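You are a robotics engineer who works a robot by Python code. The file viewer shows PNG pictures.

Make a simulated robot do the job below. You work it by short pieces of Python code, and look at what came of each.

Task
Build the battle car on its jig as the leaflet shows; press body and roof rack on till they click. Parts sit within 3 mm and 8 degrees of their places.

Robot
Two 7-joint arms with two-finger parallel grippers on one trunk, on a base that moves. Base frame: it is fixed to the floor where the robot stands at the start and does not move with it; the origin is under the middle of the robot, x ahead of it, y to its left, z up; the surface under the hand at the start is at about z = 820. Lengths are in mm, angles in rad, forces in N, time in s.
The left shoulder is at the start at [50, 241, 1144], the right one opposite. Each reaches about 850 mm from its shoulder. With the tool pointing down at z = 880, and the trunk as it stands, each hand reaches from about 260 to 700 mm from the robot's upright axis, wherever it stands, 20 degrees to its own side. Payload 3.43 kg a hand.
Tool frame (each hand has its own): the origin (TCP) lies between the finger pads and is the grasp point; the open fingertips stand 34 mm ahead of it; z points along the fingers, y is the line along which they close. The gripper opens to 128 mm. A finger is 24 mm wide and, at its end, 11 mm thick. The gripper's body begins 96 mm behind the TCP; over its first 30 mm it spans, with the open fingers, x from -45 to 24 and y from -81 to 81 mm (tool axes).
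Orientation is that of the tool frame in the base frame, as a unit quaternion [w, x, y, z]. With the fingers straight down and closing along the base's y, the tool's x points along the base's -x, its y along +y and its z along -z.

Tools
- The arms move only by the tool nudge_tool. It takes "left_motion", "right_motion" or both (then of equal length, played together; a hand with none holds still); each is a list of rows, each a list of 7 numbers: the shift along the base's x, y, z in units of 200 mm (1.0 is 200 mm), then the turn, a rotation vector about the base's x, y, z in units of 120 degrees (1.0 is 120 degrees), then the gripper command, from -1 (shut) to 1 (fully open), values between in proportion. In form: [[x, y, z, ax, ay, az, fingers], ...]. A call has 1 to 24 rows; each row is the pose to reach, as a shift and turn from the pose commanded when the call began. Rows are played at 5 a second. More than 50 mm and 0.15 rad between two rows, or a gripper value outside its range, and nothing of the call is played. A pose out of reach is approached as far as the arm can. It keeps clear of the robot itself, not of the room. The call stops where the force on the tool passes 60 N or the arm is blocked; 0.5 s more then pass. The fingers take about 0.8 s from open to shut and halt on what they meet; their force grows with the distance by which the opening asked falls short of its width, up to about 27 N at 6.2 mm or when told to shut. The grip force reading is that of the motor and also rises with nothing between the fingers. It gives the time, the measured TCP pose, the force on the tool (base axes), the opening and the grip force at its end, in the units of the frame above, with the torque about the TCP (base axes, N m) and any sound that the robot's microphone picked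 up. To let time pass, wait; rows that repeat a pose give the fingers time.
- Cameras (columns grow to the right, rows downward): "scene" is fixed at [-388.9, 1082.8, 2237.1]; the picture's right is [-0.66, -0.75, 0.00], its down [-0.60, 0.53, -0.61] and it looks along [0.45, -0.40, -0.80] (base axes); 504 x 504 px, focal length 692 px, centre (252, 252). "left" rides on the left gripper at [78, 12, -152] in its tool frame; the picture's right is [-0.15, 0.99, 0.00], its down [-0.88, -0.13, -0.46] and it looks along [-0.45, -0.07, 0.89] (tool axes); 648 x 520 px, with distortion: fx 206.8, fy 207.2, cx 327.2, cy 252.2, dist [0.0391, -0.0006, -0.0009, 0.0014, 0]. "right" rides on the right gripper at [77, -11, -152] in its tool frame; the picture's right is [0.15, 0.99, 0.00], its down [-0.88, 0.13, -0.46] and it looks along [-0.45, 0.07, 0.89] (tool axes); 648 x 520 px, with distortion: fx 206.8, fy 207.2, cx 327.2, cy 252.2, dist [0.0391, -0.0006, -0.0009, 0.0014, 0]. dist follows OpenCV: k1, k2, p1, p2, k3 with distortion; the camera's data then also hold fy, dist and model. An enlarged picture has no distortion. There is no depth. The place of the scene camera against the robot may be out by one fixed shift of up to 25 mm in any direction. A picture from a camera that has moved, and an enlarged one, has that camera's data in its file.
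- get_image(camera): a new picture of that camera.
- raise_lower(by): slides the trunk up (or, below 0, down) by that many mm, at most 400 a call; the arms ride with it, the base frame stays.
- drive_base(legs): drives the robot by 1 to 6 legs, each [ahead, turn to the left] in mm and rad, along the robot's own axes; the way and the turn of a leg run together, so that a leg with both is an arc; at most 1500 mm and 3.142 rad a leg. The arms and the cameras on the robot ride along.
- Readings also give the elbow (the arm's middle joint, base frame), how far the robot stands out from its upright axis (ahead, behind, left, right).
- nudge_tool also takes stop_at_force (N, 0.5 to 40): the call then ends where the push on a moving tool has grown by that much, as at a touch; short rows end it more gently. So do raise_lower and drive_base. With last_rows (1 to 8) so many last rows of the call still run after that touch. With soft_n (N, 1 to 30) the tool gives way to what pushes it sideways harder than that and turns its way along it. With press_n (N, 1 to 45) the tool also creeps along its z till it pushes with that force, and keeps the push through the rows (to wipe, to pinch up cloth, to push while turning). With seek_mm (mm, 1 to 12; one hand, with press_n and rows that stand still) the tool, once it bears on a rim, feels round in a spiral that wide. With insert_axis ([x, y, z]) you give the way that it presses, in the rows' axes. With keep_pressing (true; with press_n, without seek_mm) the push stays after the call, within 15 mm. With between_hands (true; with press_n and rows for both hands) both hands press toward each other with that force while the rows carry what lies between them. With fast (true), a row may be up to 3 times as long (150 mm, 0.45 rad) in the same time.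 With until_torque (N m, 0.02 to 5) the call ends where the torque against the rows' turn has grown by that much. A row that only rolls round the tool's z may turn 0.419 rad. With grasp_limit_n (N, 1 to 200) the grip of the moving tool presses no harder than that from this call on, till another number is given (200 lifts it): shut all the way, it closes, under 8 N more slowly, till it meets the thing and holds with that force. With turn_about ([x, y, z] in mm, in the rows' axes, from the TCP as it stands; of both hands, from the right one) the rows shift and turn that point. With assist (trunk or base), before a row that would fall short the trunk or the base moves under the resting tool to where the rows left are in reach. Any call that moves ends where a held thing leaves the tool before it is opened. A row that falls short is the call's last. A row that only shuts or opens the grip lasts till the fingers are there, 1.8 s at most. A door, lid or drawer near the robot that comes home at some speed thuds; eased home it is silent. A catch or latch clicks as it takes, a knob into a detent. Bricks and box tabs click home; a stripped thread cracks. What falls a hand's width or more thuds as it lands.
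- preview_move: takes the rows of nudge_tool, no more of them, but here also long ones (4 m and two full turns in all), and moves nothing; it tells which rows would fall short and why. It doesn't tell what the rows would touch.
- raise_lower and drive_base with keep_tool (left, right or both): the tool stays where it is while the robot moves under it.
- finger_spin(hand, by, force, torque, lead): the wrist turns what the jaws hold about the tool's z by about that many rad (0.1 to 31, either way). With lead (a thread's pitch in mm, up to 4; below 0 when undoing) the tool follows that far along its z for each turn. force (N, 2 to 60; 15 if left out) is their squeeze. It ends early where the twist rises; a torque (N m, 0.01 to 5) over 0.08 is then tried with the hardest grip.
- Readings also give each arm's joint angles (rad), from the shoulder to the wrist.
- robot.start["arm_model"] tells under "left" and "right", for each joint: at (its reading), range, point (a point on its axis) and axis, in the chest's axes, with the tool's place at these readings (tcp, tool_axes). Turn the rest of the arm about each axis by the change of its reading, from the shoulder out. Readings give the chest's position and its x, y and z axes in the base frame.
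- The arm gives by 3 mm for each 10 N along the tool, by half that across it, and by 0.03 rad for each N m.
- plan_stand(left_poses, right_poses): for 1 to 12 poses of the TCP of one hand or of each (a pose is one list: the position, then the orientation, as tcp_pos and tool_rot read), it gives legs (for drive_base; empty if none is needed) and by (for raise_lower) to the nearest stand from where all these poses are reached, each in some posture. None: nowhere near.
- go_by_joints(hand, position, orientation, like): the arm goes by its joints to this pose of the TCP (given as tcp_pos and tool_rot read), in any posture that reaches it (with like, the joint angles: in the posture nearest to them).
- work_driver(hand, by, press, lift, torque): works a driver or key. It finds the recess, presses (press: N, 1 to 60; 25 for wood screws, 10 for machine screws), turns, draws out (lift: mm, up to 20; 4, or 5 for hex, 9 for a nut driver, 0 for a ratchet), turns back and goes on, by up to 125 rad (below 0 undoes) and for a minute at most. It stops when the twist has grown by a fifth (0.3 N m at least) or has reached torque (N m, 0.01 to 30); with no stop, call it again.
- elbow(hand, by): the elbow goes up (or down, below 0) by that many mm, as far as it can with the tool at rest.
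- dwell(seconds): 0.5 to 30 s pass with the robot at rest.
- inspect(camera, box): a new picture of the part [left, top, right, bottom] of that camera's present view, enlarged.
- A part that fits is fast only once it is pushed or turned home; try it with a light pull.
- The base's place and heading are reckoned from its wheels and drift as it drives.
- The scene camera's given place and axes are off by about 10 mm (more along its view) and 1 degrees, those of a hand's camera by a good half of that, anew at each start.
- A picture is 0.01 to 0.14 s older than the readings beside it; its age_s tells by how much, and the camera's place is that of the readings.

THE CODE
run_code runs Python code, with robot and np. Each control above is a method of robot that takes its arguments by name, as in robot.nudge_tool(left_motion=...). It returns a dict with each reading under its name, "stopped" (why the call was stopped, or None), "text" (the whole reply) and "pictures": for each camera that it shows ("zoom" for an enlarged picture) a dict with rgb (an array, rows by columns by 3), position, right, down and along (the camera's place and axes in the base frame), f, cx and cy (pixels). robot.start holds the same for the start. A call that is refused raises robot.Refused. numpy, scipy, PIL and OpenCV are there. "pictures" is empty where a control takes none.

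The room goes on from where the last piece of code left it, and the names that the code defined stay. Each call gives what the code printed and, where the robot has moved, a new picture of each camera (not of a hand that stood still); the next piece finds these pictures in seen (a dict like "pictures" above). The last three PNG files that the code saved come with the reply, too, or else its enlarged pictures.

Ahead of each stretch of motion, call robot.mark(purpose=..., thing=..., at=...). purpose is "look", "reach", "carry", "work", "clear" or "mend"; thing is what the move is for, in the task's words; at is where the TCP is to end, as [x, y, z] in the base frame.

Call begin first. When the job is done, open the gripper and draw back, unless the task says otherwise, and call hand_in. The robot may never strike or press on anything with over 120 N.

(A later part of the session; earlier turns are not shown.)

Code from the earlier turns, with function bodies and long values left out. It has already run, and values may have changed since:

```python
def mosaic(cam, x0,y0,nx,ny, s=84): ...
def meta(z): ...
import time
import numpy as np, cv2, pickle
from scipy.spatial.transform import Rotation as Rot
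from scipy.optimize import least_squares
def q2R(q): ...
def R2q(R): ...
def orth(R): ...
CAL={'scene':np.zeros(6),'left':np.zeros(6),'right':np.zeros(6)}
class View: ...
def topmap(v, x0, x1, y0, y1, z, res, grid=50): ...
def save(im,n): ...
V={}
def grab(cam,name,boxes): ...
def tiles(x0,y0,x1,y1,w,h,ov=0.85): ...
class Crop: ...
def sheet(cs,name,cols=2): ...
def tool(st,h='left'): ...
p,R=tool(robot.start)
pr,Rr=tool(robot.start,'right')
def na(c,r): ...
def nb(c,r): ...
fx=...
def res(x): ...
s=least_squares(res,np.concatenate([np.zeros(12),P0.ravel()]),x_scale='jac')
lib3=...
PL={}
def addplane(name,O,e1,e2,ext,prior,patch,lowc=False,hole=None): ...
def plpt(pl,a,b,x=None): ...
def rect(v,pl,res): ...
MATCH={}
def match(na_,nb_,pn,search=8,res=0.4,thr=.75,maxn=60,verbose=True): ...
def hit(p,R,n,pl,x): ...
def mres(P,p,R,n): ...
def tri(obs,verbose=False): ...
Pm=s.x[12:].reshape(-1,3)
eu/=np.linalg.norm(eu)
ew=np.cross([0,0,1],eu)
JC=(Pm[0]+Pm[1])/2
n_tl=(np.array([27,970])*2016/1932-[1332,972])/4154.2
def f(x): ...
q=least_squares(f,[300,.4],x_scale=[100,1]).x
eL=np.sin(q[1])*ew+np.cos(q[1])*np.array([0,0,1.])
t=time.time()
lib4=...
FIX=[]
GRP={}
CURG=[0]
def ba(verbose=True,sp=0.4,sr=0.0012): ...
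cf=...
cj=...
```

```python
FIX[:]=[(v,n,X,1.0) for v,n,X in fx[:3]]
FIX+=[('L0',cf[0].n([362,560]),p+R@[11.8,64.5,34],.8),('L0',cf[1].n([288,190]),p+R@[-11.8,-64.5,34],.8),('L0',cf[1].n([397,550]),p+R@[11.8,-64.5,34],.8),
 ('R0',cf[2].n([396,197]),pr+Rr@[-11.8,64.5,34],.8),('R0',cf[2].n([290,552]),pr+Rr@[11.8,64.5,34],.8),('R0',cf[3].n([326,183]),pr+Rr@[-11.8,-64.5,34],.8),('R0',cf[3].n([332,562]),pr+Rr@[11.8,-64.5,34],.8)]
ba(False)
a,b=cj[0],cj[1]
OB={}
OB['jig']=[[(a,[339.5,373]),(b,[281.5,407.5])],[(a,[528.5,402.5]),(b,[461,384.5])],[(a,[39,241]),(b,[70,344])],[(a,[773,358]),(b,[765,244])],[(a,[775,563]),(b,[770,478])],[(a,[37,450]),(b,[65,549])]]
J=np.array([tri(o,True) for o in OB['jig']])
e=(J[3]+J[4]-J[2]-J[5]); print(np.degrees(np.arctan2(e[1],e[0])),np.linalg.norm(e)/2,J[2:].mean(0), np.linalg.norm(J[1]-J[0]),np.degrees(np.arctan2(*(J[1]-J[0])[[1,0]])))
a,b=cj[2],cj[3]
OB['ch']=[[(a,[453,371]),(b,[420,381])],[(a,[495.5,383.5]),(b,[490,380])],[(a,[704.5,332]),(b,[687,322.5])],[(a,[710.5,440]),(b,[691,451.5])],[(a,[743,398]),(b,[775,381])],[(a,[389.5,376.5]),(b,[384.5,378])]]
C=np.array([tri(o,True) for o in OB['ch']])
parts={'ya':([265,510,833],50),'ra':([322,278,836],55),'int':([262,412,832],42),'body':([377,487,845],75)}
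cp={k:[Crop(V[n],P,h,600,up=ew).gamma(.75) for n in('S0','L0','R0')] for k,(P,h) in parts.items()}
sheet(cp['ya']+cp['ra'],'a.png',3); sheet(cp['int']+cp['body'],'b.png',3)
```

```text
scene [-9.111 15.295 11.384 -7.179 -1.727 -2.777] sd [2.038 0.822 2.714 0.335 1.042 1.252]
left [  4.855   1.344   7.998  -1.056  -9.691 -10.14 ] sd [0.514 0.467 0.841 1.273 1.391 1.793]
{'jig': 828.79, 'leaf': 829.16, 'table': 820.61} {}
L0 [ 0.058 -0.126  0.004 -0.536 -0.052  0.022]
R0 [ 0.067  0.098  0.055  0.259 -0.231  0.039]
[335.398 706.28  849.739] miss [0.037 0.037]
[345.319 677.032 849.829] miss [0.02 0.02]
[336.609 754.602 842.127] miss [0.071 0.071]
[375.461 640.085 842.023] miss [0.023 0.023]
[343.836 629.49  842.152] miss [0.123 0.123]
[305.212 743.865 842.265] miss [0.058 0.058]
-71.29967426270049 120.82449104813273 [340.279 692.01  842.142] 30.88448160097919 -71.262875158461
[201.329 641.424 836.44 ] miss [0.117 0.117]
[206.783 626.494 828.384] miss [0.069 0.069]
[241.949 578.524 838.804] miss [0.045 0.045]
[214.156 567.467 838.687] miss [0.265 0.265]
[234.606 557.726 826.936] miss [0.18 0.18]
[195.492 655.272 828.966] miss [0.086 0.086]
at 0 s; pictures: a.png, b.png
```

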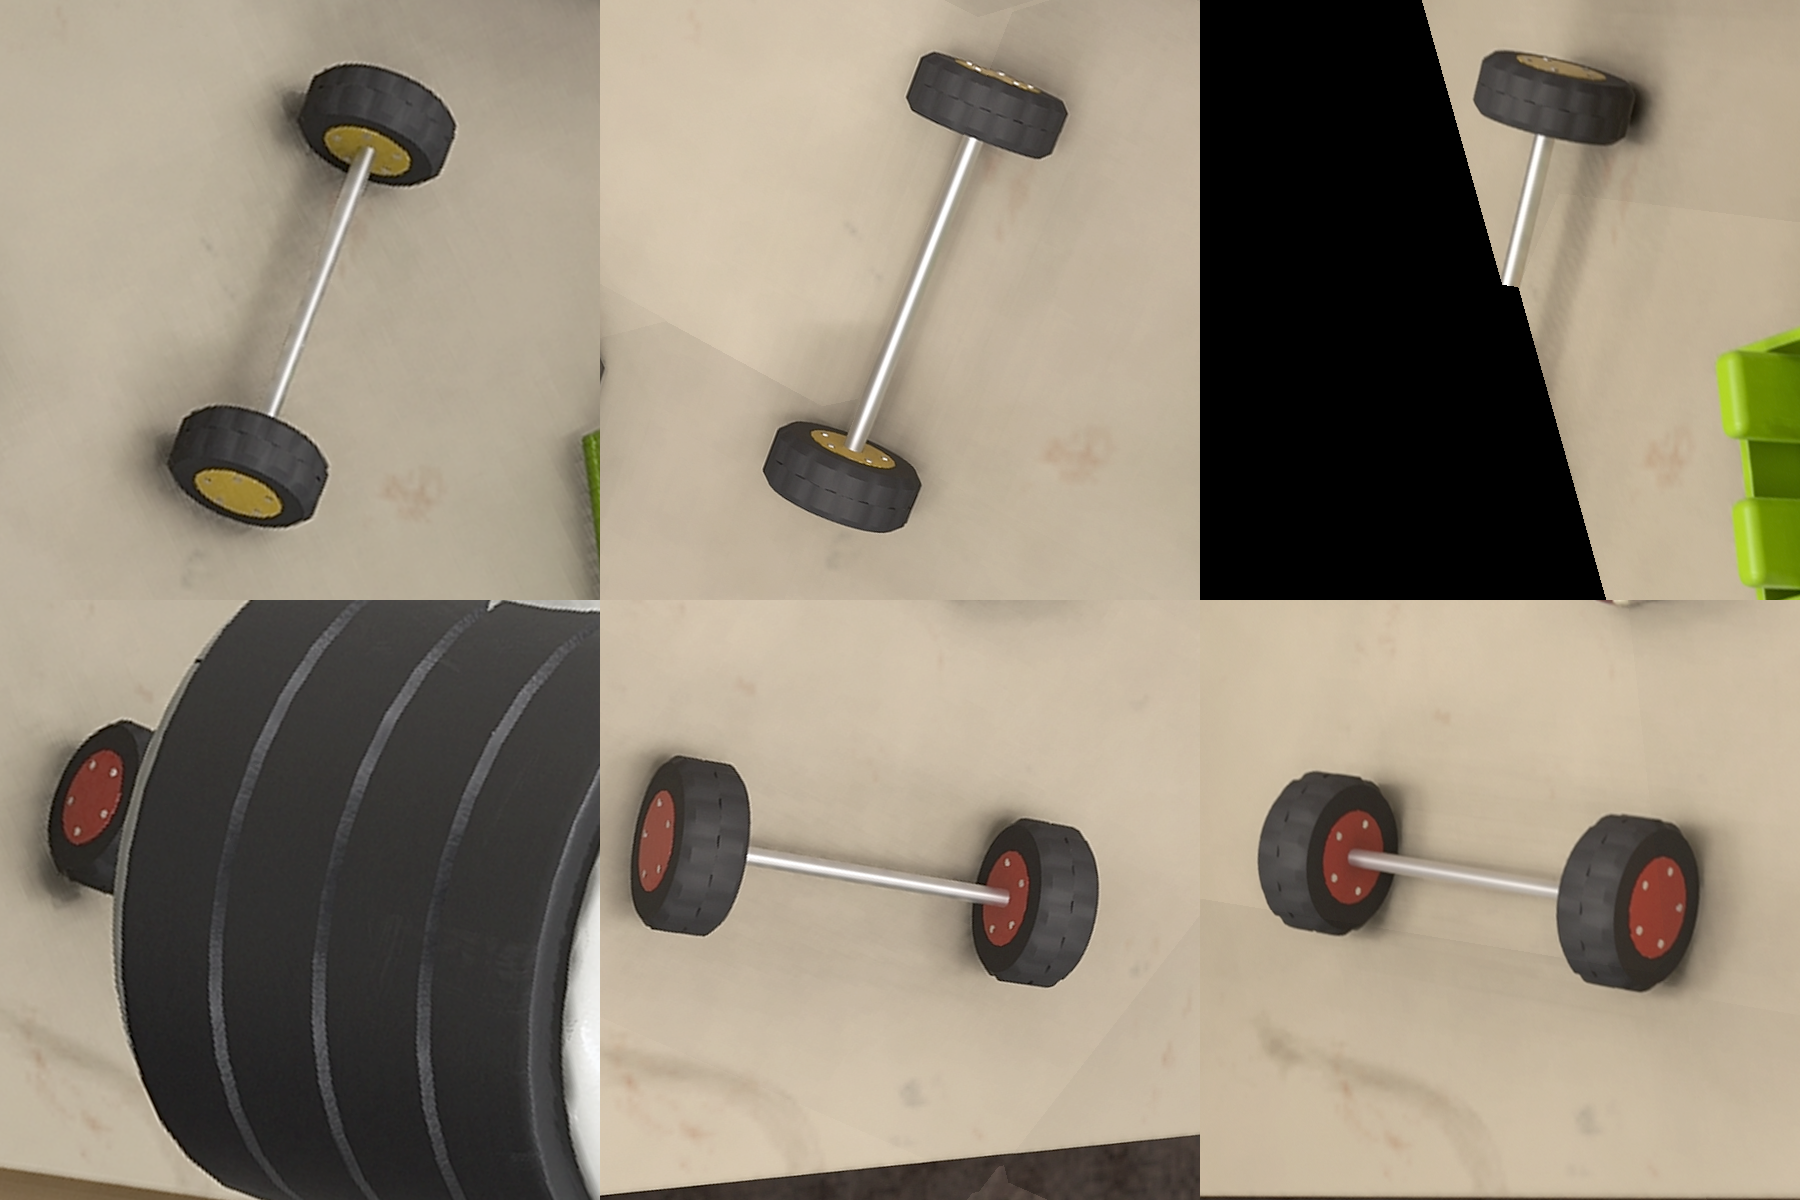

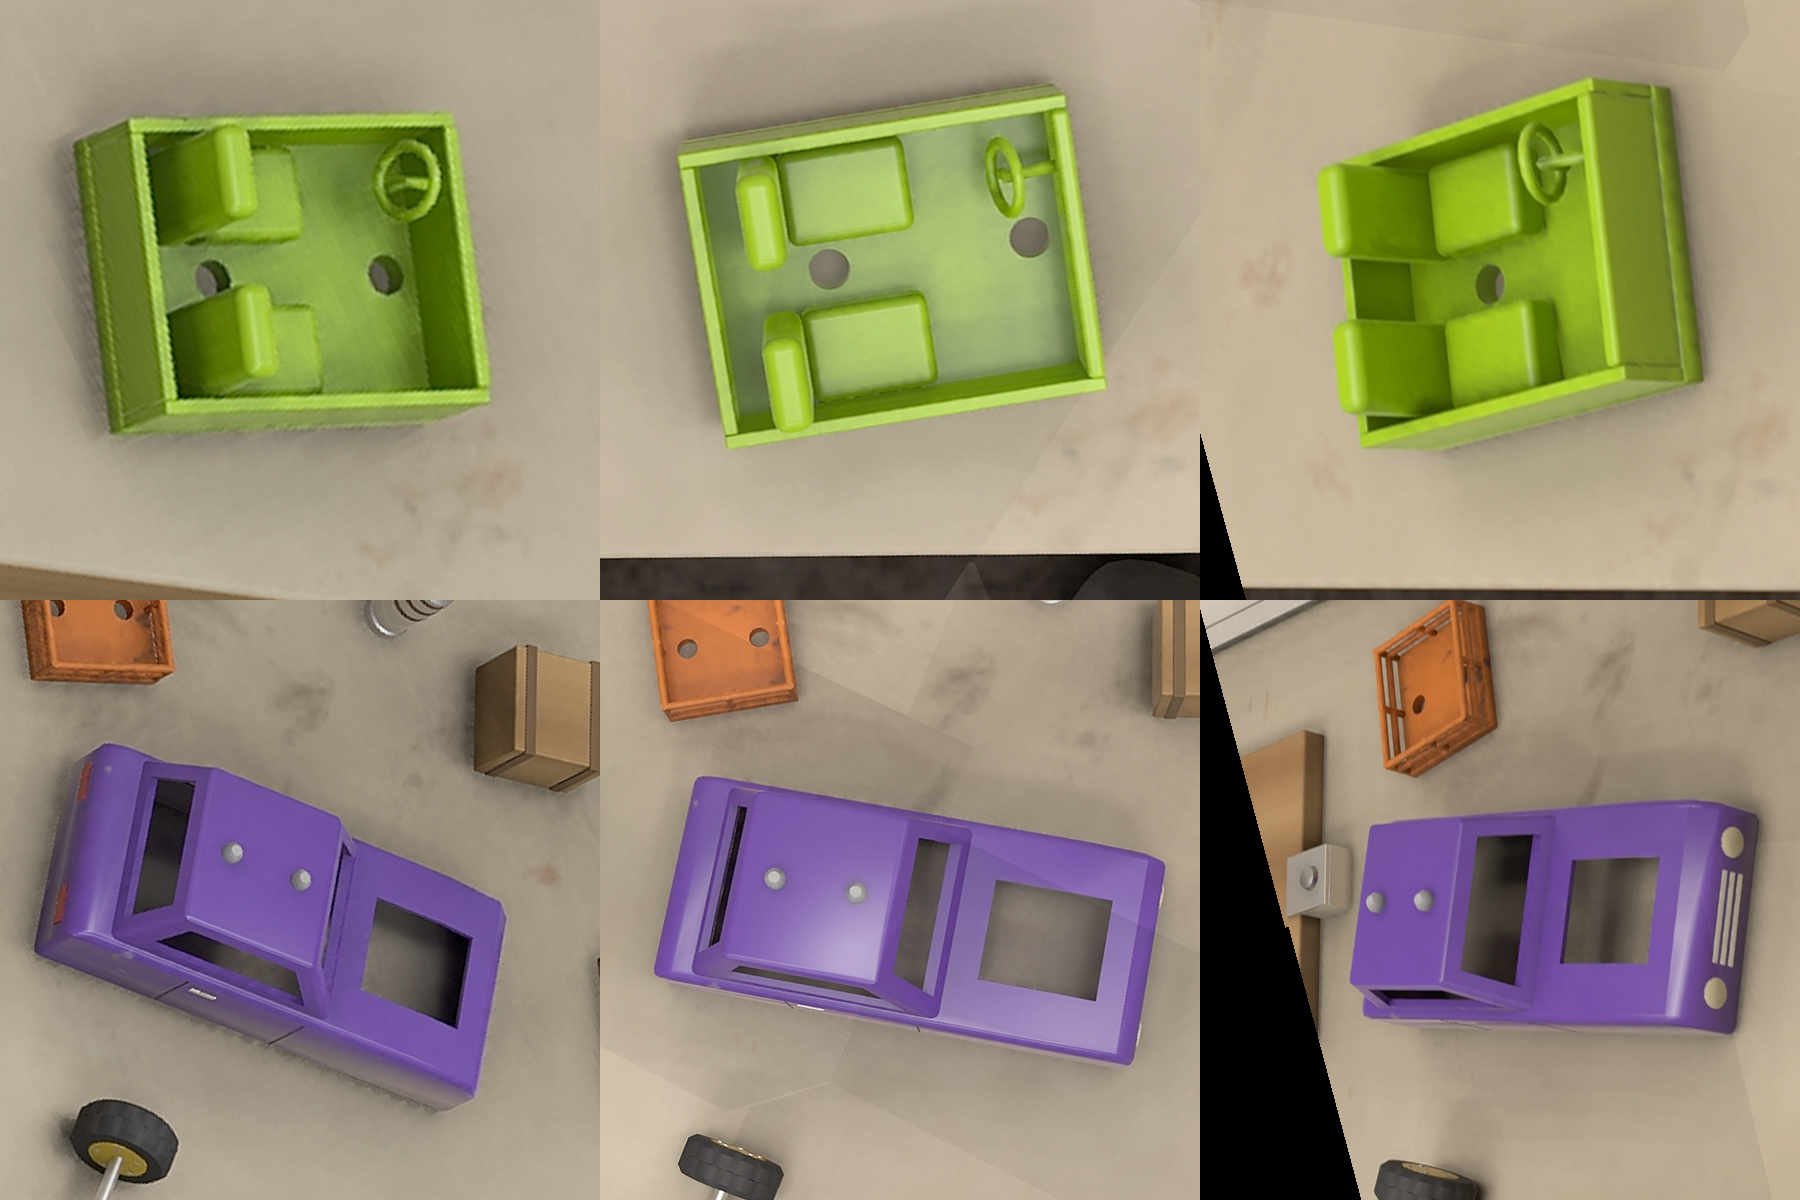

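```python
a,b,c=cp['int']
OB['int']=[[(a,[129,119]),(b,[79,155])],[(a,[454,114]),(b,[467,95]),(c,[391,79])],[(a,[490,401]),(b,[506,391]),(c,[424,379])],[(a,[167,414]),(b,[126,448]),(c,[161,447])],[(a,[385.5,274.5]),(b,[429.5,237.5])],[(a,[212.5,280]),(b,[229,270]),(c,[290,284.5])]]
I=np.array([tri(o,True) for o in OB['int']])
a,b,c=cp['body']
OB['body']=[[(a,[236,250.5]),(b,[173.5,277.5]),(c,[171.5,302])],[(a,[305,277.5]),(b,[255.5,291]),(c,[219.5,301])],[(a,[378,298]),(b,[396,281]),(c,[372,260])],[(a,[472,337]),(b,[513,301]),(c,[459,257])],[(a,[457,428]),(b,[495,400]),(c,[448,364])],[(a,[361,388]),(b,[378,379]),(c,[361,363])]]
Bd=np.array([tri(o,True) for o in OB['body']])
parts.update({'eng':([476,373,836],30),'ram':([404,370,830],35),'spare':([694,308,827],25),'st1':([477,479,845],32),'st2':([578,212,845],32),'rack':([431,559,826],32),'crate':([470,431,832],30)})
for k in('eng','ram','spare','st1','st2','rack','crate'):
    P,h=parts[k]; cp[k]=[Crop(V[n],P,h,450,up=ew).gamma(.75) for n in('S0','L0','R0')]
sheet(cp['eng']+cp['ram']+cp['rack'],'a.png',3); sheet(cp['spare']+cp['st1']+cp['st2']+cp['crate'],'b.png',3)
```

```text
[272.199 447.606 836.167] miss [0.016 0.016]
[296.729 399.854 836.629] miss [0.023 0.187 0.172]
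[259.721 381.019 836.565] miss [0.195 0.16  0.086]
[235.119 428.56  836.241] miss [0.122 0.145 0.038]
[275.23  396.713 824.65 ] miss [0.006 0.006]
[261.766 422.29  824.555] miss [0.083 0.005 0.079]
[370.04  515.555 863.077] miss [0.198 0.162 0.221]
[372.845 495.744 863.243] miss [0.221 0.281 0.454]
[389.715 465.79  842.728] miss [0.094 0.234 0.162]
[394.018 436.656 841.399] miss [0.185 0.119 0.157]
[368.894 433.154 841.112] miss [0.239 0.132 0.282]
[364.788 462.395 842.266] miss [0.279 0.185 0.13 ]
at 0 s; pictures: a.png, b.png
```

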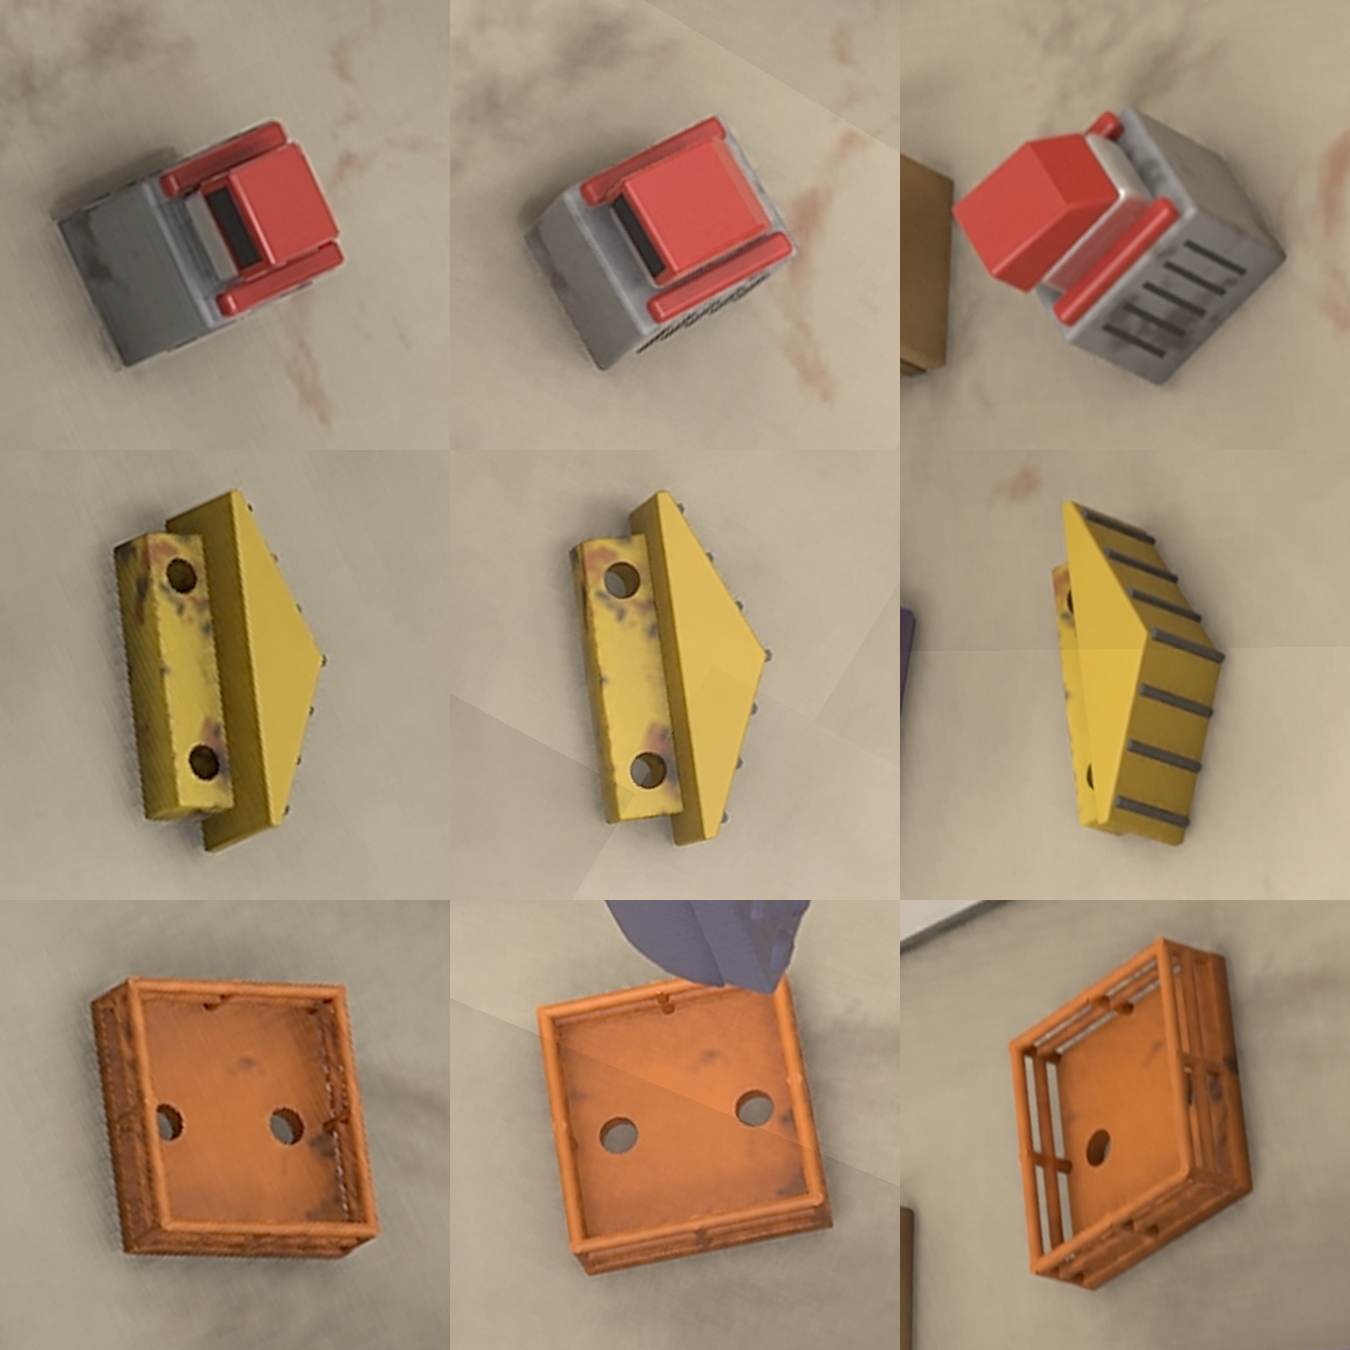

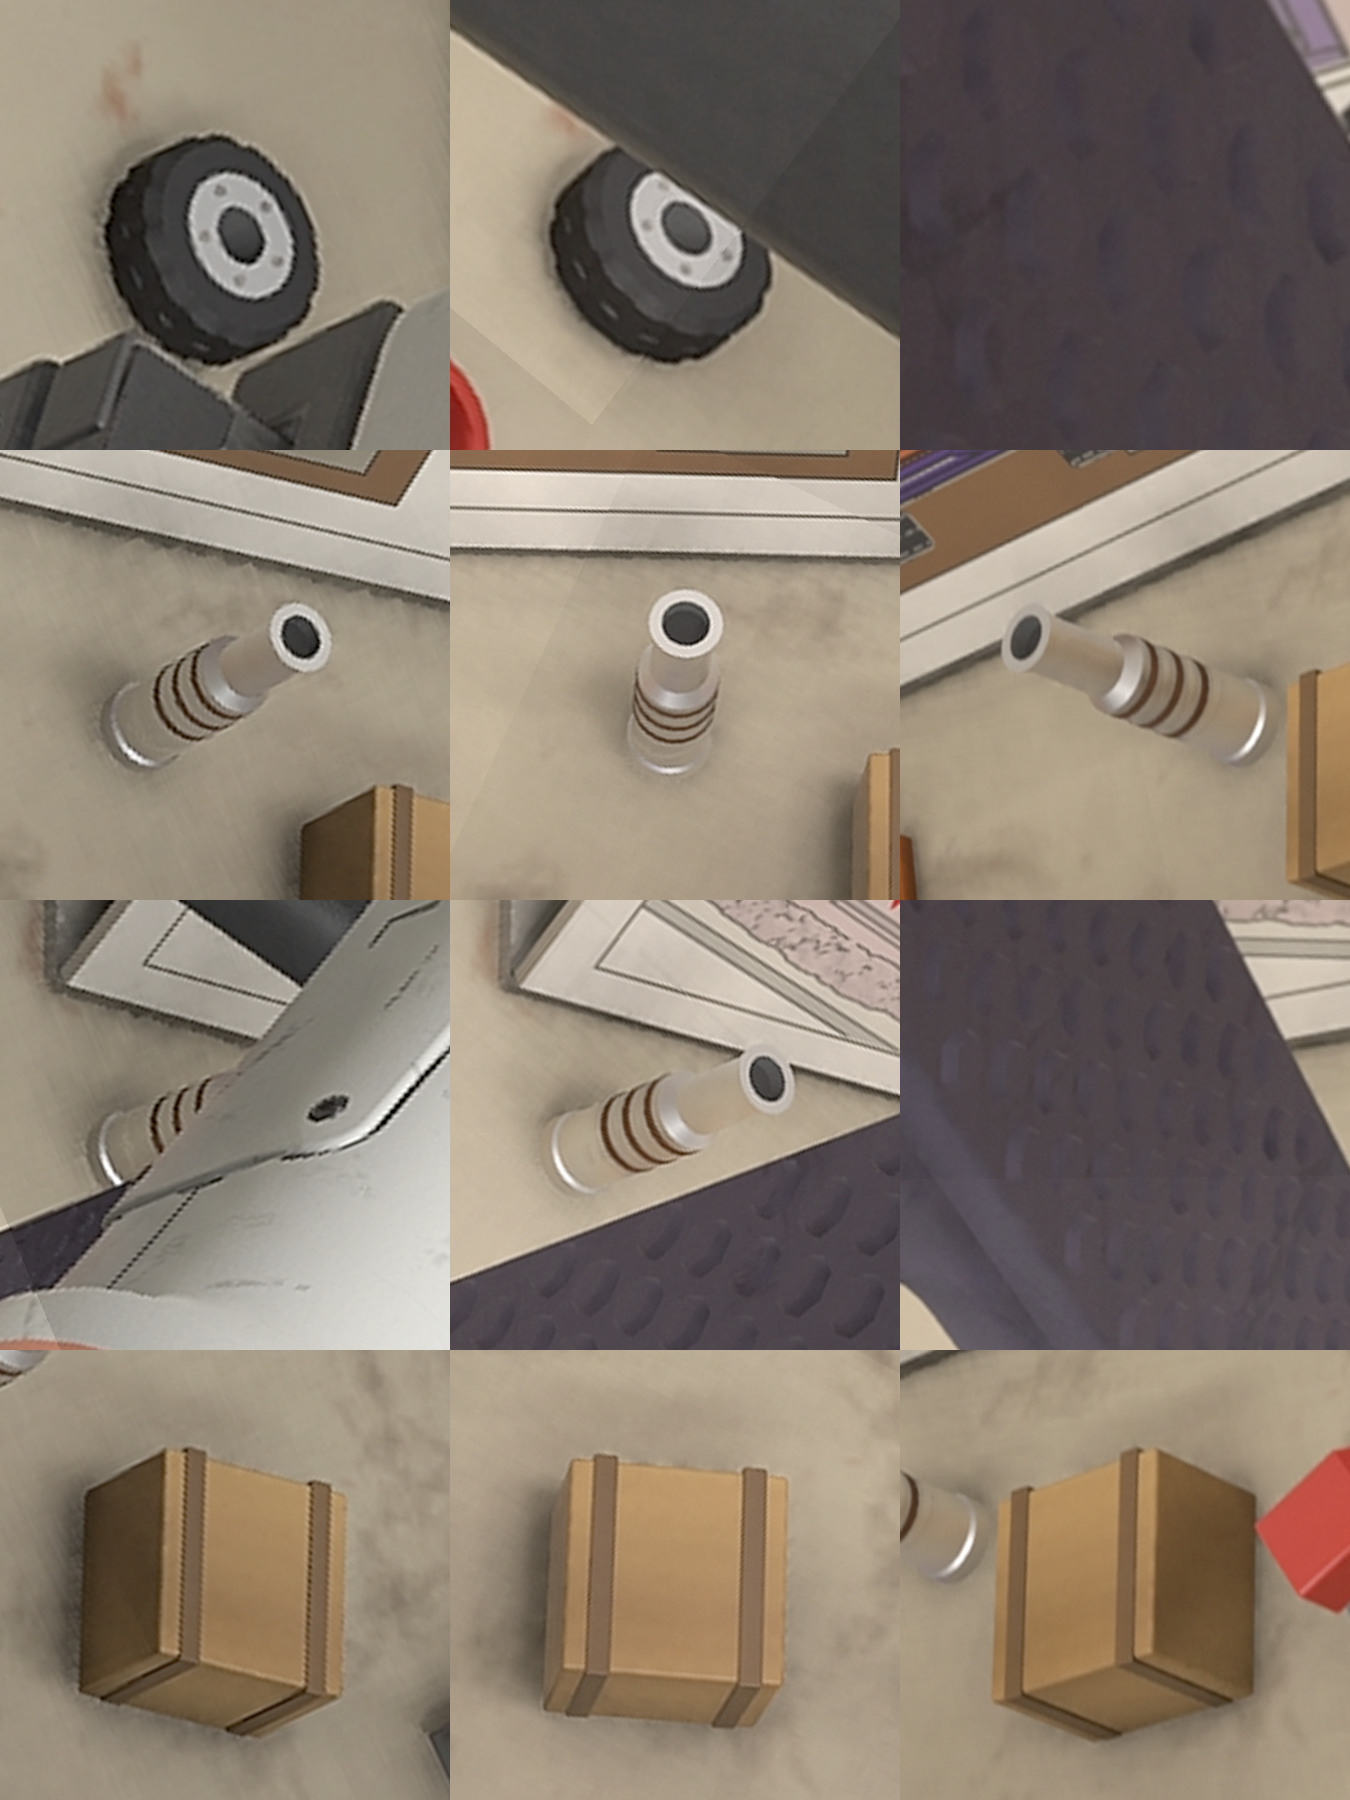

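```python
a,b,c=cp['eng']
OB['eng']=[[(a,[124,367]),(b,[152,372]),(c,[262,386])],[(a,[55,219]),(b,[74,238])],[(b,[350,255]),(c,[297,211])],[(a,[211,328]),(b,[193,334]),(c,[168,338])],[(a,[141,181]),(b,[111,194])],[(b,[270,115]),(c,[228,107])]]
a,b,c=cp['ram']
OB['ram']=[[(a,[181,126]),(b,[172,130])],[(a,[203.5,312]),(b,[198,320])],[(a,[234,41]),(b,[211,41]),(c,[168,52])],[(a,[275,375]),(b,[262,388]),(c,[202,372])],[(a,[321,211]),(b,[315,206]),(c,[248,182])]]
a,b,c=cp['rack']
OB['rack']=[[(a,[286.5,226.5]),(b,[305,208.5])],[(a,[165,223]),(b,[169,235.5]),(c,[198.5,247.5])],[(a,[134,84]),(b,[94,114]),(c,[116,147])],[(a,[166,327]),(b,[129,346]),(c,[137,368])],[(a,[373,331]),(b,[366,299]),(c,[286,272])],[(a,[340,92]),(c,[261,43])]]
a,b,c=cp['spare']; OB['spare']=[[(a,[241.5,235]),(b,[238,227])]]
a,b,c=cp['st1']; OB['st1']=[[(a,[301,186.5]),(b,[236,173.5]),(c,[126,187])]]
a,b,c=cp['crate']; OB['crate']=[[(a,[166,99]),(b,[121,108]),(c,[99,152])],[(a,[347,143]),(b,[338,126]),(c,[260,98])],[(a,[343,343]),(b,[331,337]),(c,[253,304])],[(a,[159,303]),(b,[112,319]),(c,[92,350])]]
for k in('eng','ram','rack','spare','st1','crate'):
    print(k); [tri(o,True) for o in OB[k]]
def Rpsi(psi): return Rot.from_euler('z',psi,degrees=True).as_matrix()@np.diag([-1.,1,-1])
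poses={'chassis':([200,642,856],-69),'chassis_on':([340,692,877],-71.3),'red':([322,278,860],6),'red_on':([328,728,875],-71.3),'yel':([266,510,860],-92),'int':([266,414,858],-63),'eng':([476,373,862],-42),'eng_on':([356,645,892],108.7),'body':([375,485,860],98),'ram':([404,370,858],117),'ram_on':([370,605,886],108.7),'spare':([694,308,856],0),'spare_on':([315,768,885],-71.3),'st2':([578,212,870],18),'st_on':([340,762,900],-71.3),'st_on_hi':([340,762,960],-71.3)}
for k,(P,ps) in poses.items():
    r=robot.plan_stand(left_poses=[list(P)+R2q(Rpsi(ps))]); print(k,r['text'].replace('\n','; '))
r=robot.plan_stand(left_poses=[list(P)+R2q(Rpsi(ps)) for k,(P,ps) in poses.items() if k in('chassis','red','int','eng','ram','spare','spare_on','st2','st_on')]); print(r['text'])
```

```text
eng
[458.2   372.934 820.646] miss [0.102 0.119 0.031]
[472.064 389.377 820.396] miss [0.418 0.418]
[477.158 356.66  841.029] miss [0.018 0.018]
[458.348 373.039 840.871] miss [0.257 0.166 0.252]
[471.531 389.731 841.406] miss [0.042 0.042]
[490.909 373.182 841.251] miss [0.075 0.075]
ram
[414.962 382.832 830.526] miss [0.023 0.023]
[388.362 369.382 830.611] miss [0.02 0.02]
[428.234 382.838 838.786] miss [0.163 0.162 0.029]
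[380.459 358.599 839.262] miss [0.158 0.171 0.075]
[409.962 359.381 838.997] miss [0.174 0.037 0.204]
rack
[437.001 549.203 823.88 ] miss [0.005 0.005]
[427.807 566.94  823.92 ] miss [0.101 0.098 0.028]
[440.366 581.179 831.829] miss [0.124 0.09  0.044]
[408.653 564.711 831.781] miss [0.25  0.306 0.091]
[424.168 534.785 832.043] miss [0.067 0.174 0.11 ]
[456.147 551.176 832.035] miss [0.116 0.116]
spare
[690.93  307.984 831.186] miss [0.013 0.013]
st1
[476.721 478.435 864.431] miss [0.049 0.038 0.021]
crate
[476.799 449.287 840.772] miss [0.206 0.183 0.1  ]
[485.518 421.647 840.415] miss [0.181 0.132 0.29 ]
[457.655 413.411 840.737] miss [0.572 0.29  0.339]
[449.251 440.857 840.648] miss [0.218 0.119 0.282]
chassis legs: []; by: 0.0
chassis_on legs: [[0.0, -1.571], [-75.0, 0.0], [0.0, 1.571]]; by: 0.0
red legs: []; by: 0.0
red_on legs: [[0.0, 0.785], [106.1, 0.0], [0.0, -0.785]]; by: 0.0
yel legs: []; by: 0.0
int legs: []; by: 0.0
eng legs: []; by: 0.0
eng_on legs: [[75.0, 0.0]]; by: 0.0
body legs: []; by: 0.0
ram legs: []; by: 0.0
ram_on legs: []; by: 0.0
spare legs: [[0.0, 0.464], [167.7, 0.0], [0.0, -0.464]]; by: 0.0
spare_on legs: [[0.0, 0.785], [106.1, 0.0], [0.0, -0.785]]; by: 0.0
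st2 legs: [[75.0, 0.0]]; by: 0.0
st_on legs: [[0.0, -1.571], [-150.0, 0.0], [0.0, 1.571]]; by: 0.0
st_on_hi legs: [[0.0, -1.571], [-150.0, 0.0], [0.0, 1.571]]; by: 0.0
legs: [[0.0, 0.785], [106.1, 0.0], [0.0, -1.047]]
by: -300.0
at 0 s; pictures: scene
```

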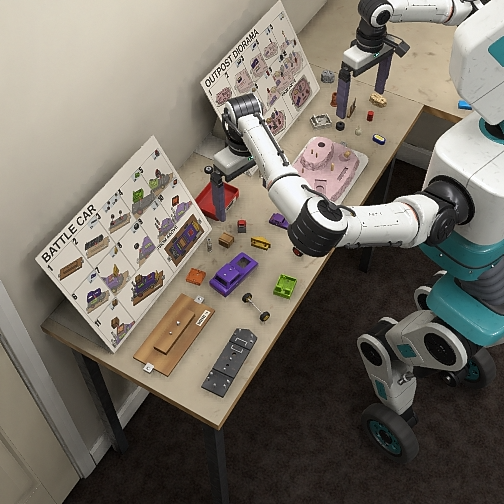

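```python
AM=robot.start['arm_model']['left']
def fk(q,full=False):
    R=np.eye(3);t=np.zeros(3);pts=[]
    for i in range(7):
        a=np.array(AM['axis'][i]);a/=np.linalg.norm(a);pt=np.array(AM['point'][i]);pts.append(R@pt+t)
        Ri=Rot.from_rotvec(a*(q[i]-AM['at'][i])).as_matrix(); t=t+R@(pt-Ri@pt);R=R@Ri
    P=R@np.array(AM['tcp'])+t; RT=R@np.array(AM['tool_axes']).T
    return (P,RT,np.array(pts)) if full else (P,RT)
q0=np.array(AM['at'])
for e_ in(0.035,.3,.5,.7,.9,1.1,1.5,2,2.3,2.5):
    q=q0.copy();q[3]=e_;pts=fk(q,True)[2];print(e_,np.linalg.norm(pts[5]-pts[1]))
p0=np.array(robot.start['left_tcp_pos'])
def prev(seq):
    rows=[list((np.array(P)-p0)/200)+[0,0,ps/120,1] for P,ps in seq]
    return robot.preview_move(left_motion=[[float(x) for x in r] for r in rows])['text']
for k in('chassis_on','red_on','st_on','spare','st2','eng_on','red','int'):
    print(k,prev([poses[k]]))
for P in([247,203,860],[230,278,860],[190,340,860],[166,414,860],[247,203,960],[190,340,960],[120,567,856]): print(P,prev([(P,-30)]))
```

```text
0.035 610.5073263771077
0.3 609.0246716589601
0.5 600.829631050713
0.7 586.6330157588425
0.9 566.5768022621124
1.1 540.8615901782953
1.5 473.53728523360115
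2 363.2436275197709
2.3 285.74581286947057
2.5 230.4208402347602
chassis_on every row is in reach
red_on every row is in reach
st_on every row is in reach
spare left hand would fall short: row 1 (row 1: joint 1, 2 at its end (1 is at the shoulder); short by 140.0 mm and 0.0 rad; no clear posture reaches the last pose from here; it does with the base 100.0 mm ahead and 0.0 to the left; it does with the tool turned by [0.367, -0.367, 0.0] rad about the base axes; with assist the robot looks for a place from which the rows are in reach)
st2 left hand would fall short: row 1 (row 1: joint 1, 2 at its end (1 is at the shoulder); short by 65.0 mm and 0.052 rad; another posture of the arm reaches the last pose; with assist the robot looks for a place from which the rows are in reach)
eng_on every row is in reach
red every row is in reach
int every row is in reach
[247, 203, 860] left hand would fall short: row 1 (row 1: joint 4 at its end (1 is at the shoulder); short by 61.0 mm and 0.087 rad; the last pose is in reach with the trunk moved by -200.0 mm; with assist the robot looks for a place from which the rows are in reach)
[230, 278, 860] left hand would fall short: row 1 (row 1: joint 4 at its end (1 is at the shoulder); short by 64.0 mm and 0.105 rad; the last pose is in reach with the trunk moved by -200.0 mm; with assist the robot looks for a place from which the rows are in reach)
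[190, 340, 860] left hand would fall short: row 1 (row 1: joint 4 at its end (1 is at the shoulder); short by 76.0 mm and 0.122 rad; the last pose is in reach with the trunk moved by -200.0 mm; with assist the robot looks for a place from which the rows are in reach)
[166, 414, 860] left hand would fall short: row 1 (row 1: joint 4 at its end (1 is at the shoulder); short by 35.0 mm and 0.052 rad; the last pose is in reach with the trunk moved by 50.0 mm; with assist the robot looks for a place from which the rows are in reach)
[247, 203, 960] left hand would fall short: row 1 (row 1: joint 4 at its end (1 is at the shoulder); short by 34.0 mm and 0.052 rad; the last pose is in reach with the trunk moved by -100.0 mm; with assist the robot looks for a place from which the rows are in reach)
[190, 340, 960] left hand would fall short: row 1 (row 1: joint 4, 6 at its end (1 is at the shoulder); short by 49.0 mm and 0.105 rad; the last pose is in reach with the trunk moved by -100.0 mm; with assist the robot looks for a place from which the rows are in reach)
[120, 567, 856] every row is in reach
at 0 s; pictures: scene
```

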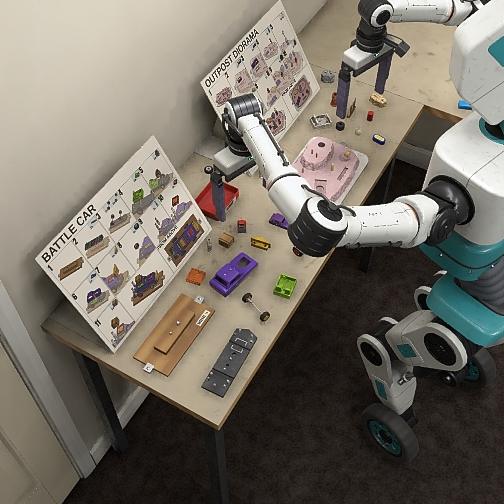

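```python
a=cj[2]
zt=PL['table']['O'][2]+PL['table']['x'][0]
print('thickness check',a.onz([122,266],zt),[a.onz([132,260],zt+h) for h in(6,7,8)])
zc=zt+7.2
hs=a.onz([389.5,376.5],zc); hb=a.onz([495.5,383.5],zc)
cor=a.onz([[132,260],[706,300],[713,496],[135,467]],zc)
e=cor[1]+cor[2]-cor[0]-cor[3]; az=np.degrees(np.arctan2(e[1],e[0])); print(az,hs,hb,np.linalg.norm(hb-hs))
def Rz(a): return Rot.from_euler('z',a,degrees=True).as_matrix()
O=(hs+hb)/2
loc=lambda P:(P-O)@Rz(az)
print(O,loc(cor),loc(a.onz([743,398],zc)))
print('grooves',loc(a.onz([[291,272],[313,273],[297,478],[319,477],[562,291],[581,293],[571,490],[591,490]],zc)))
print('pins',loc(a.onz([[351,366],[453,371]],zc+8.5)),loc(a.onz([[704.5,332],[710.5,440],[223,280],[228,430]],zc+11)),loc(a.onz([198,353],zc+11)))
print('frame',loc(a.onz([[529,335],[560,336],[533,430],[565,433],[602,338],[634,340],[605,436],[638,438]],zc+3)))
print('studs',loc(a.onz([[268,285],[275,439],[655,310],[664,463]],zc+7)))
lib5=r'''
from scipy.interpolate import PchipInterpolator
def Rz(a): return Rot.from_euler('z',a,degrees=True).as_matrix()
def Rpsi(psi): return Rz(psi)@np.diag([-1.,1,-1])
def yaw(R): return np.degrees(np.arctan2(-R[0,1],R[1,1]))
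def tilt(R): return Rot.from_matrix(R@Rpsi(yaw(R)).T).as_rotvec()[:2]*1e3
LOG=[]
def show(r):
    p,R=tool(r)
    print('stopped:',r['stopped'],'| tcp',p,'yaw %.2f'%yaw(R),'tilt mrad',tilt(R),'| cmd',CMD['p'],round(CMD['psi'],2),'| F',r['left_ft_force'],'T',r['left_ft_torque'],'w',r['left_gripper_width'],'gf',r['left_gripper_force'])
    print('  q',r['left_joint angles'],'chest',r.get('chest position'),'t',r.get('clock'))
    for l in r['text'].split('\n'):
        if not l.startswith(('left_tcp','left_tool','left_ft_force:','left_ft_torque:','left_grip','left_joint','left_elbow','right_','clock','trunk travel','robot x','stands out','chest')): print('  >',l)
def plan(wps,v=170.,w=38.,blend=25.,nmin=2):
    # wps: (pos, psi or None, width or None); rounded corners, eased speed
    P=np.array([CMD['p']]+[x[0] for x in wps],float); L=np.r_[0,np.cumsum(np.maximum(np.linalg.norm(np.diff(P,axis=0),axis=1),1e-3))]
    s=np.linspace(0,L[-1],801); X=np.stack([np.interp(s,L,P[:,i]) for i in range(3)],1)
    for k in range(1,len(P)-1):
        b=min(blend,(L[k]-L[k-1])*.5,(L[k+1]-L[k])*.5); m=(s>L[k]-b)&(s<L[k]+b); t=((s[m]-L[k]+b)/(2*b))[:,None]
        A=P[k]+(P[k-1]-P[k])*b/(L[k]-L[k-1]); B=P[k]+(P[k+1]-P[k])*b/(L[k+1]-L[k]); X[m]=(1-t)**2*A+2*t*(1-t)*P[k]+t*t*B
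    ch=[]
    for j,k0 in((1,'psi'),(2,'w')):
        kk=[0]+[i+1 for i,x in enumerate(wps) if len(x)>j and x[j] is not None]; ch.append(np.interp(s,L[kk],[CMD[k0]]+[wps[i-1][j] for i in kk[1:]]))
    dt=np.maximum(np.linalg.norm(np.diff(X,axis=0),axis=1)/v,np.abs(np.diff(ch[0]))/w)+1e-9; T=np.r_[0,np.cumsum(dt)]
    ta=min(0.4,T[-1]); n=max(nmin,int(np.ceil((T[-1]+ta)/.2))); tt=np.linspace(0,T[-1]+ta,401); sp=np.clip(np.minimum(tt,tt[-1]-tt)/ta,0,1)
    u=np.r_[0,np.cumsum((sp[1:]+sp[:-1])/2)]; u=np.interp(np.linspace(0,tt[-1],n+1)[1:],tt,u/u[-1]*T[-1])
    Y=np.c_[X,ch[0],ch[1]]; return np.stack([np.interp(u,T,Y[:,i]) for i in range(5)],1)
def rows_of(Y): return [[float(x) for x in (y[:3]-CMD['p'])/200]+[0.,0.,float((y[3]-CMD['psi'])/120),float(np.clip(y[4]/64-1,-1,1))] for y in Y]
def play(Y,**kw):
    global LAST
    Y=np.asarray(Y,float)
    for part in np.array_split(Y,int(np.ceil(len(Y)/24))):
        r=robot.nudge_tool(left_motion=rows_of(part),**kw); LAST=r
        CMD.update(p=part[-1,:3].copy(),psi=float(part[-1,3]),w=float(part[-1,4]))
        if r['stopped'] or 'press_n' in kw or 'soft_n' in kw:
            p,R=tool(r); CMD['p']=p.copy()
            if abs((yaw(R)-CMD['psi']+180)%360-180)>1: CMD['psi']+=(yaw(R)-CMD['psi']+180)%360-180
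        LOG.append(({k:v for k,v in r.items() if k!='pictures'},dict(CMD))); show(r)
        if r['stopped']: break
    return r
def go(wps,v=170.,w=38.,blend=25.,nmin=2,check=False,**kw):
    Y=plan(wps,v,w,blend,nmin)
    if check:
        t=robot.preview_move(left_motion=rows_of(Y[np.unique(np.linspace(0,len(Y)-1,24).round().astype(int))]))['text']
        print(len(Y),'rows;',t)
        if 'every row' not in t: raise RuntimeError('not in reach')
    return play(Y,**kw)
def grip(w,n=1,**kw): return play([list(CMD['p'])+[CMD['psi'],w]]*n,**kw)
def rawpx(z,P,cam):
    v=View(cam,'');v.add(z); n=v.proj(np.atleast_2d(P))
    if 'dist' in z:
        k1,k2,p1,p2,_=z['dist']; x,y=n.T; r2=x*x+y*y; f=1+k1*r2+k2*r2*r2
        n=np.c_[x*f+2*p1*x*y+p2*(r2+2*x*x),y*f+p1*(r2+2*y*y)+2*p2*x*y]
    return n*[z['f'],z.get('fy',z['f'])]+[z['cx'],z['cy']]
def snap(cam,name,spots,wide=False):
    # spots: (point, radius mm) to be covered by sharp tiles; the robot does not move
    z=robot.get_image(camera=cam)['pictures'][cam]; V.pop(name,None); bx=[]
    W,H,w,h=(504,504,84,84) if cam=='scene' else (648,520,130,104)
    if wide: bx+=tiles(0,0,648,345,200,160,.8)
    for P,r in spots:
        u=rawpx(z,np.asarray(P,float)+r*np.r_[np.eye(3),-np.eye(3)]*[1,1,.6],cam); lo,hi=u.min(0),u.max(0)
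        for b in tiles(max(0,lo[0]),max(0,lo[1]),min(W,hi[0]),min(H,hi[1]),w,h):
            x=int(np.clip(b[0],0,W-w));y=int(np.clip(b[1],0,H-h)); bx.append([x,y,x+w,y+h])
    v=grab(cam,name,bx); v.st={k:x for k,x in LAST.items() if k!='pictures'}; v.g=CURG[0]; v.cmd=dict(CMD); return v
def reg(name,search=4,refs=('S0',)):
    for rf in refs:
        for pn in PL: match(rf,name,pn,search=search)
'''
open('lib5.py','w').write(lib5); exec(lib5)
CMD=dict(p=np.array([394.4,432.3,1073.6]),psi=0.,w=128.)
Y=plan([([O[0],O[1],950],az,80),([O[0],O[1],900],az,76)],blend=50); print(Y)
print(robot.preview_move(left_motion=rows_of(Y))['text'])
```

```text
thickness check [194.9   731.347 820.612] [array([195.125, 730.923, 826.612]), array([194.707, 731.183, 827.612]), array([194.289, 731.443, 828.612])]
-68.27756449319516 [195.907 654.855 827.812] [207.08  626.346 827.812] 30.620233036001025
[201.494 640.601 827.812] [[-86.741  27.162   0.   ]
 [ 79.331  26.782   0.   ]
 [ 77.851 -27.641   0.   ]
 [-88.043 -28.021   0.   ]] [88.719  0.016  0.   ]
grooves [[-42.127  26.809   0.   ]
 [-35.865  26.94    0.   ]
 [-42.982 -28.686   0.   ]
 [-36.75  -28.109   0.   ]
 [ 36.334  26.593   0.   ]
 [ 41.941  26.391   0.   ]
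 [ 35.765 -28.044   0.   ]
 [ 41.653 -27.757   0.   ]]
pins [[-29.949  -0.025   8.5  ]
 [ -0.801   0.299   8.5  ]] [[ 72.623  14.647  11.   ]
 [ 72.457 -15.094  11.   ]
 [-66.043  20.222  11.   ]
 [-66.363 -19.714  11.   ]] [-73.828   0.278  11.   ]
frame [[ 24.45   12.969   3.   ]
 [ 33.559  13.239   3.   ]
 [ 24.134 -13.007   3.   ]
 [ 33.467 -13.331   3.   ]
 [ 45.957  13.428   3.   ]
 [ 55.448  13.44    3.   ]
 [ 45.208 -13.531   3.   ]
 [ 54.954 -13.567   3.   ]]
studs [[-51.788  20.835   7.   ]
 [-51.676 -20.376   7.   ]
 [ 60.233  21.006   7.   ]
 [ 60.237 -21.079   7.   ]]
[[ 389.513  437.577 1070.469   -1.73   126.784]
 [ 374.853  453.407 1061.076   -6.918  123.136]
 [ 354.541  475.34  1048.061  -14.108  118.082]
 [ 334.193  497.311 1035.024  -21.31   113.019]
 [ 313.846  519.282 1021.987  -28.511  107.956]
 [ 293.499  541.253 1008.95   -35.713  102.893]
 [ 273.152  563.224  995.913  -42.915   97.83 ]
 [ 252.805  585.195  982.876  -50.117   92.767]
 [ 232.458  607.166  969.839  -57.318   87.705]
 [ 212.452  628.768  956.371  -64.542   82.626]
 [ 201.767  640.305  931.358  -68.278   78.53 ]
 [ 201.494  640.601  907.845  -68.278   76.628]
 [ 201.494  640.601  900.     -68.278   76.   ]]
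every row is in reach
at 0 s; pictures: scene
```

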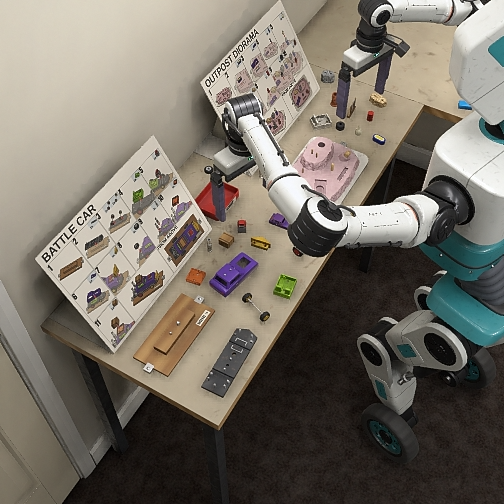

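```python
robot.mark(purpose='reach',thing='chassis',at=[201.5,640.6,856])
r=go([([O[0],O[1],950],az,80),([O[0],O[1],895],az,76)],blend=50)
snap('left','L1',[([201,641,828],85),([340,692,845],55)],wide=True)
snap('scene','S1',[([201,641,860],50)])
reg('L1',6,('S0','L0'))
ba(False)
```

```text
stopped: None | tcp [200.2 640.5 895.8] yaw -68.40 tilt mrad [-1.124 -1.654] | cmd [201.494 640.601 895.   ] -68.28 | F [-0.2, 1.2, 0.3] T [-0.01, 0.03, 0.01] w 78.5 gf 0.0
  q [0.918, 2.089, -1.311, 1.723, 1.843, -1.216, -1.567] chest [0.1, 0.7, 1143.3] t 3.5
  > left joints allow a turn about the tool's z of: [1.396, -5.061]
S0 L1 leaf 18 median shift [-2.15  -2.916] ncc 0.98
S0 L1 table 6 median shift [-2.513 -2.673] ncc 0.85
S0 L1 jig 4 median shift [-3.996 -2.904] ncc 0.97
L0 L1 leaf 15 median shift [-2.17  -2.876] ncc 0.98
L0 L1 table 4 median shift [-3.546 -3.48 ] ncc 0.92
L0 L1 jig 5 median shift [-4.016 -2.888] ncc 0.99
scene [-8.828 16.864  3.768 -7.198 -2.3   -3.503] sd [1.37  0.669 1.54  0.321 0.758 0.843]
left [  5.708   1.32    6.949  -1.604  -9.302 -11.742] sd [0.392 0.377 0.704 0.95  1.025 1.236]
{'jig': 827.28, 'leaf': 827.91, 'table': 819.09} {}
L0 [-0.162  0.26  -0.55  -0.072  0.509 -0.65 ]
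L1 [ 0.237 -0.255  0.576 -0.541 -0.661  1.119]
R0 [ 0.106 -0.163  0.107 -0.21  -0.331 -0.12 ]
at 4 s; pictures: scene, left, 183_zoom.png, 184_zoom.png, 186_zoom.png
```

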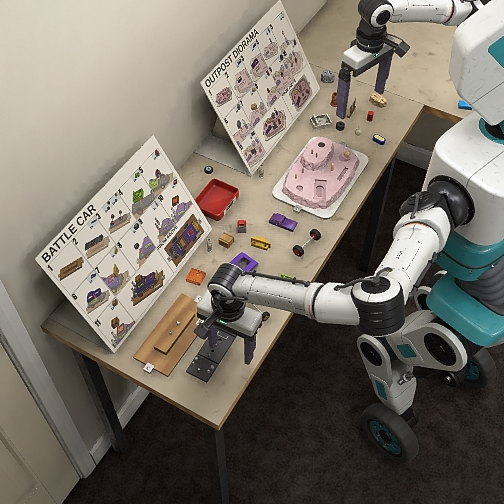

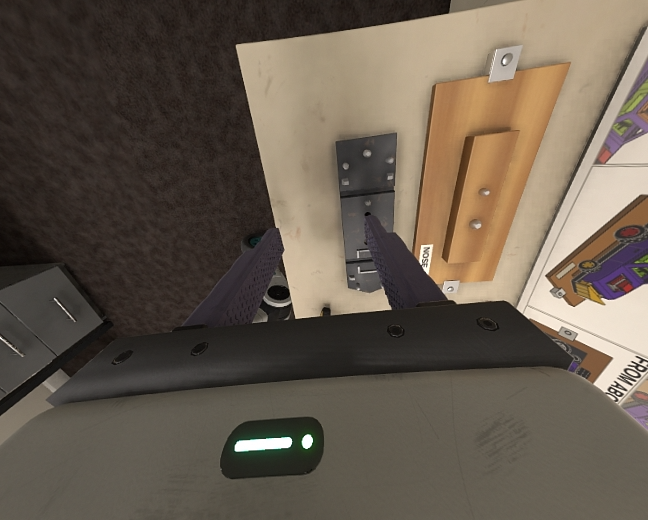

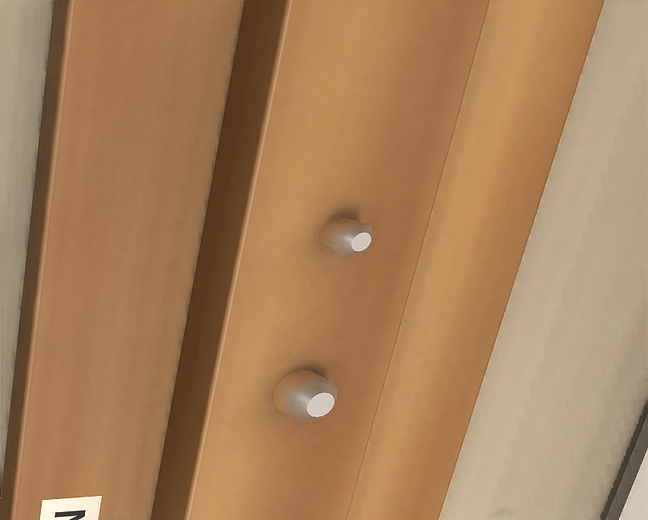

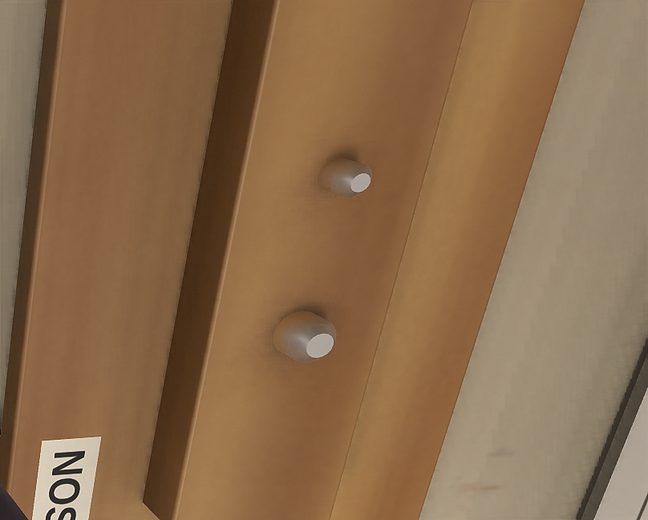

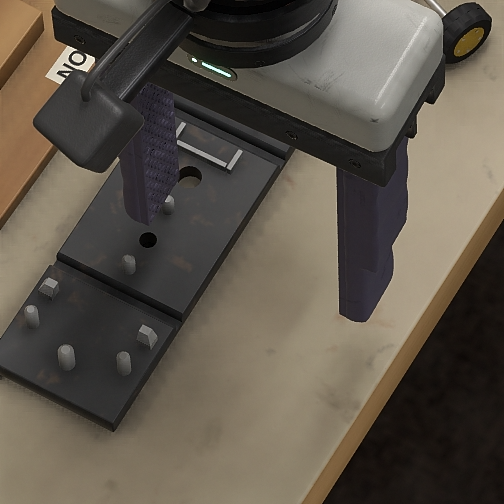

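```python
grab('scene','S1',tiles(120,150,340,410,84,84,0.9))
save(np.vstack([topmap(V[n],130,730,160,860,820,0.7,100) for n in('S0','S1')]),'a.png')
ck=[Crop(V['S1'],[243,660,828],105,900,up=ew).gamma(.6),Crop(V['L1'],[243,660,828],105,900,up=ew).gamma(.7)]
sheet(ck,'b.png')
```

```text
at 4 s; pictures: a.png, b.png
```

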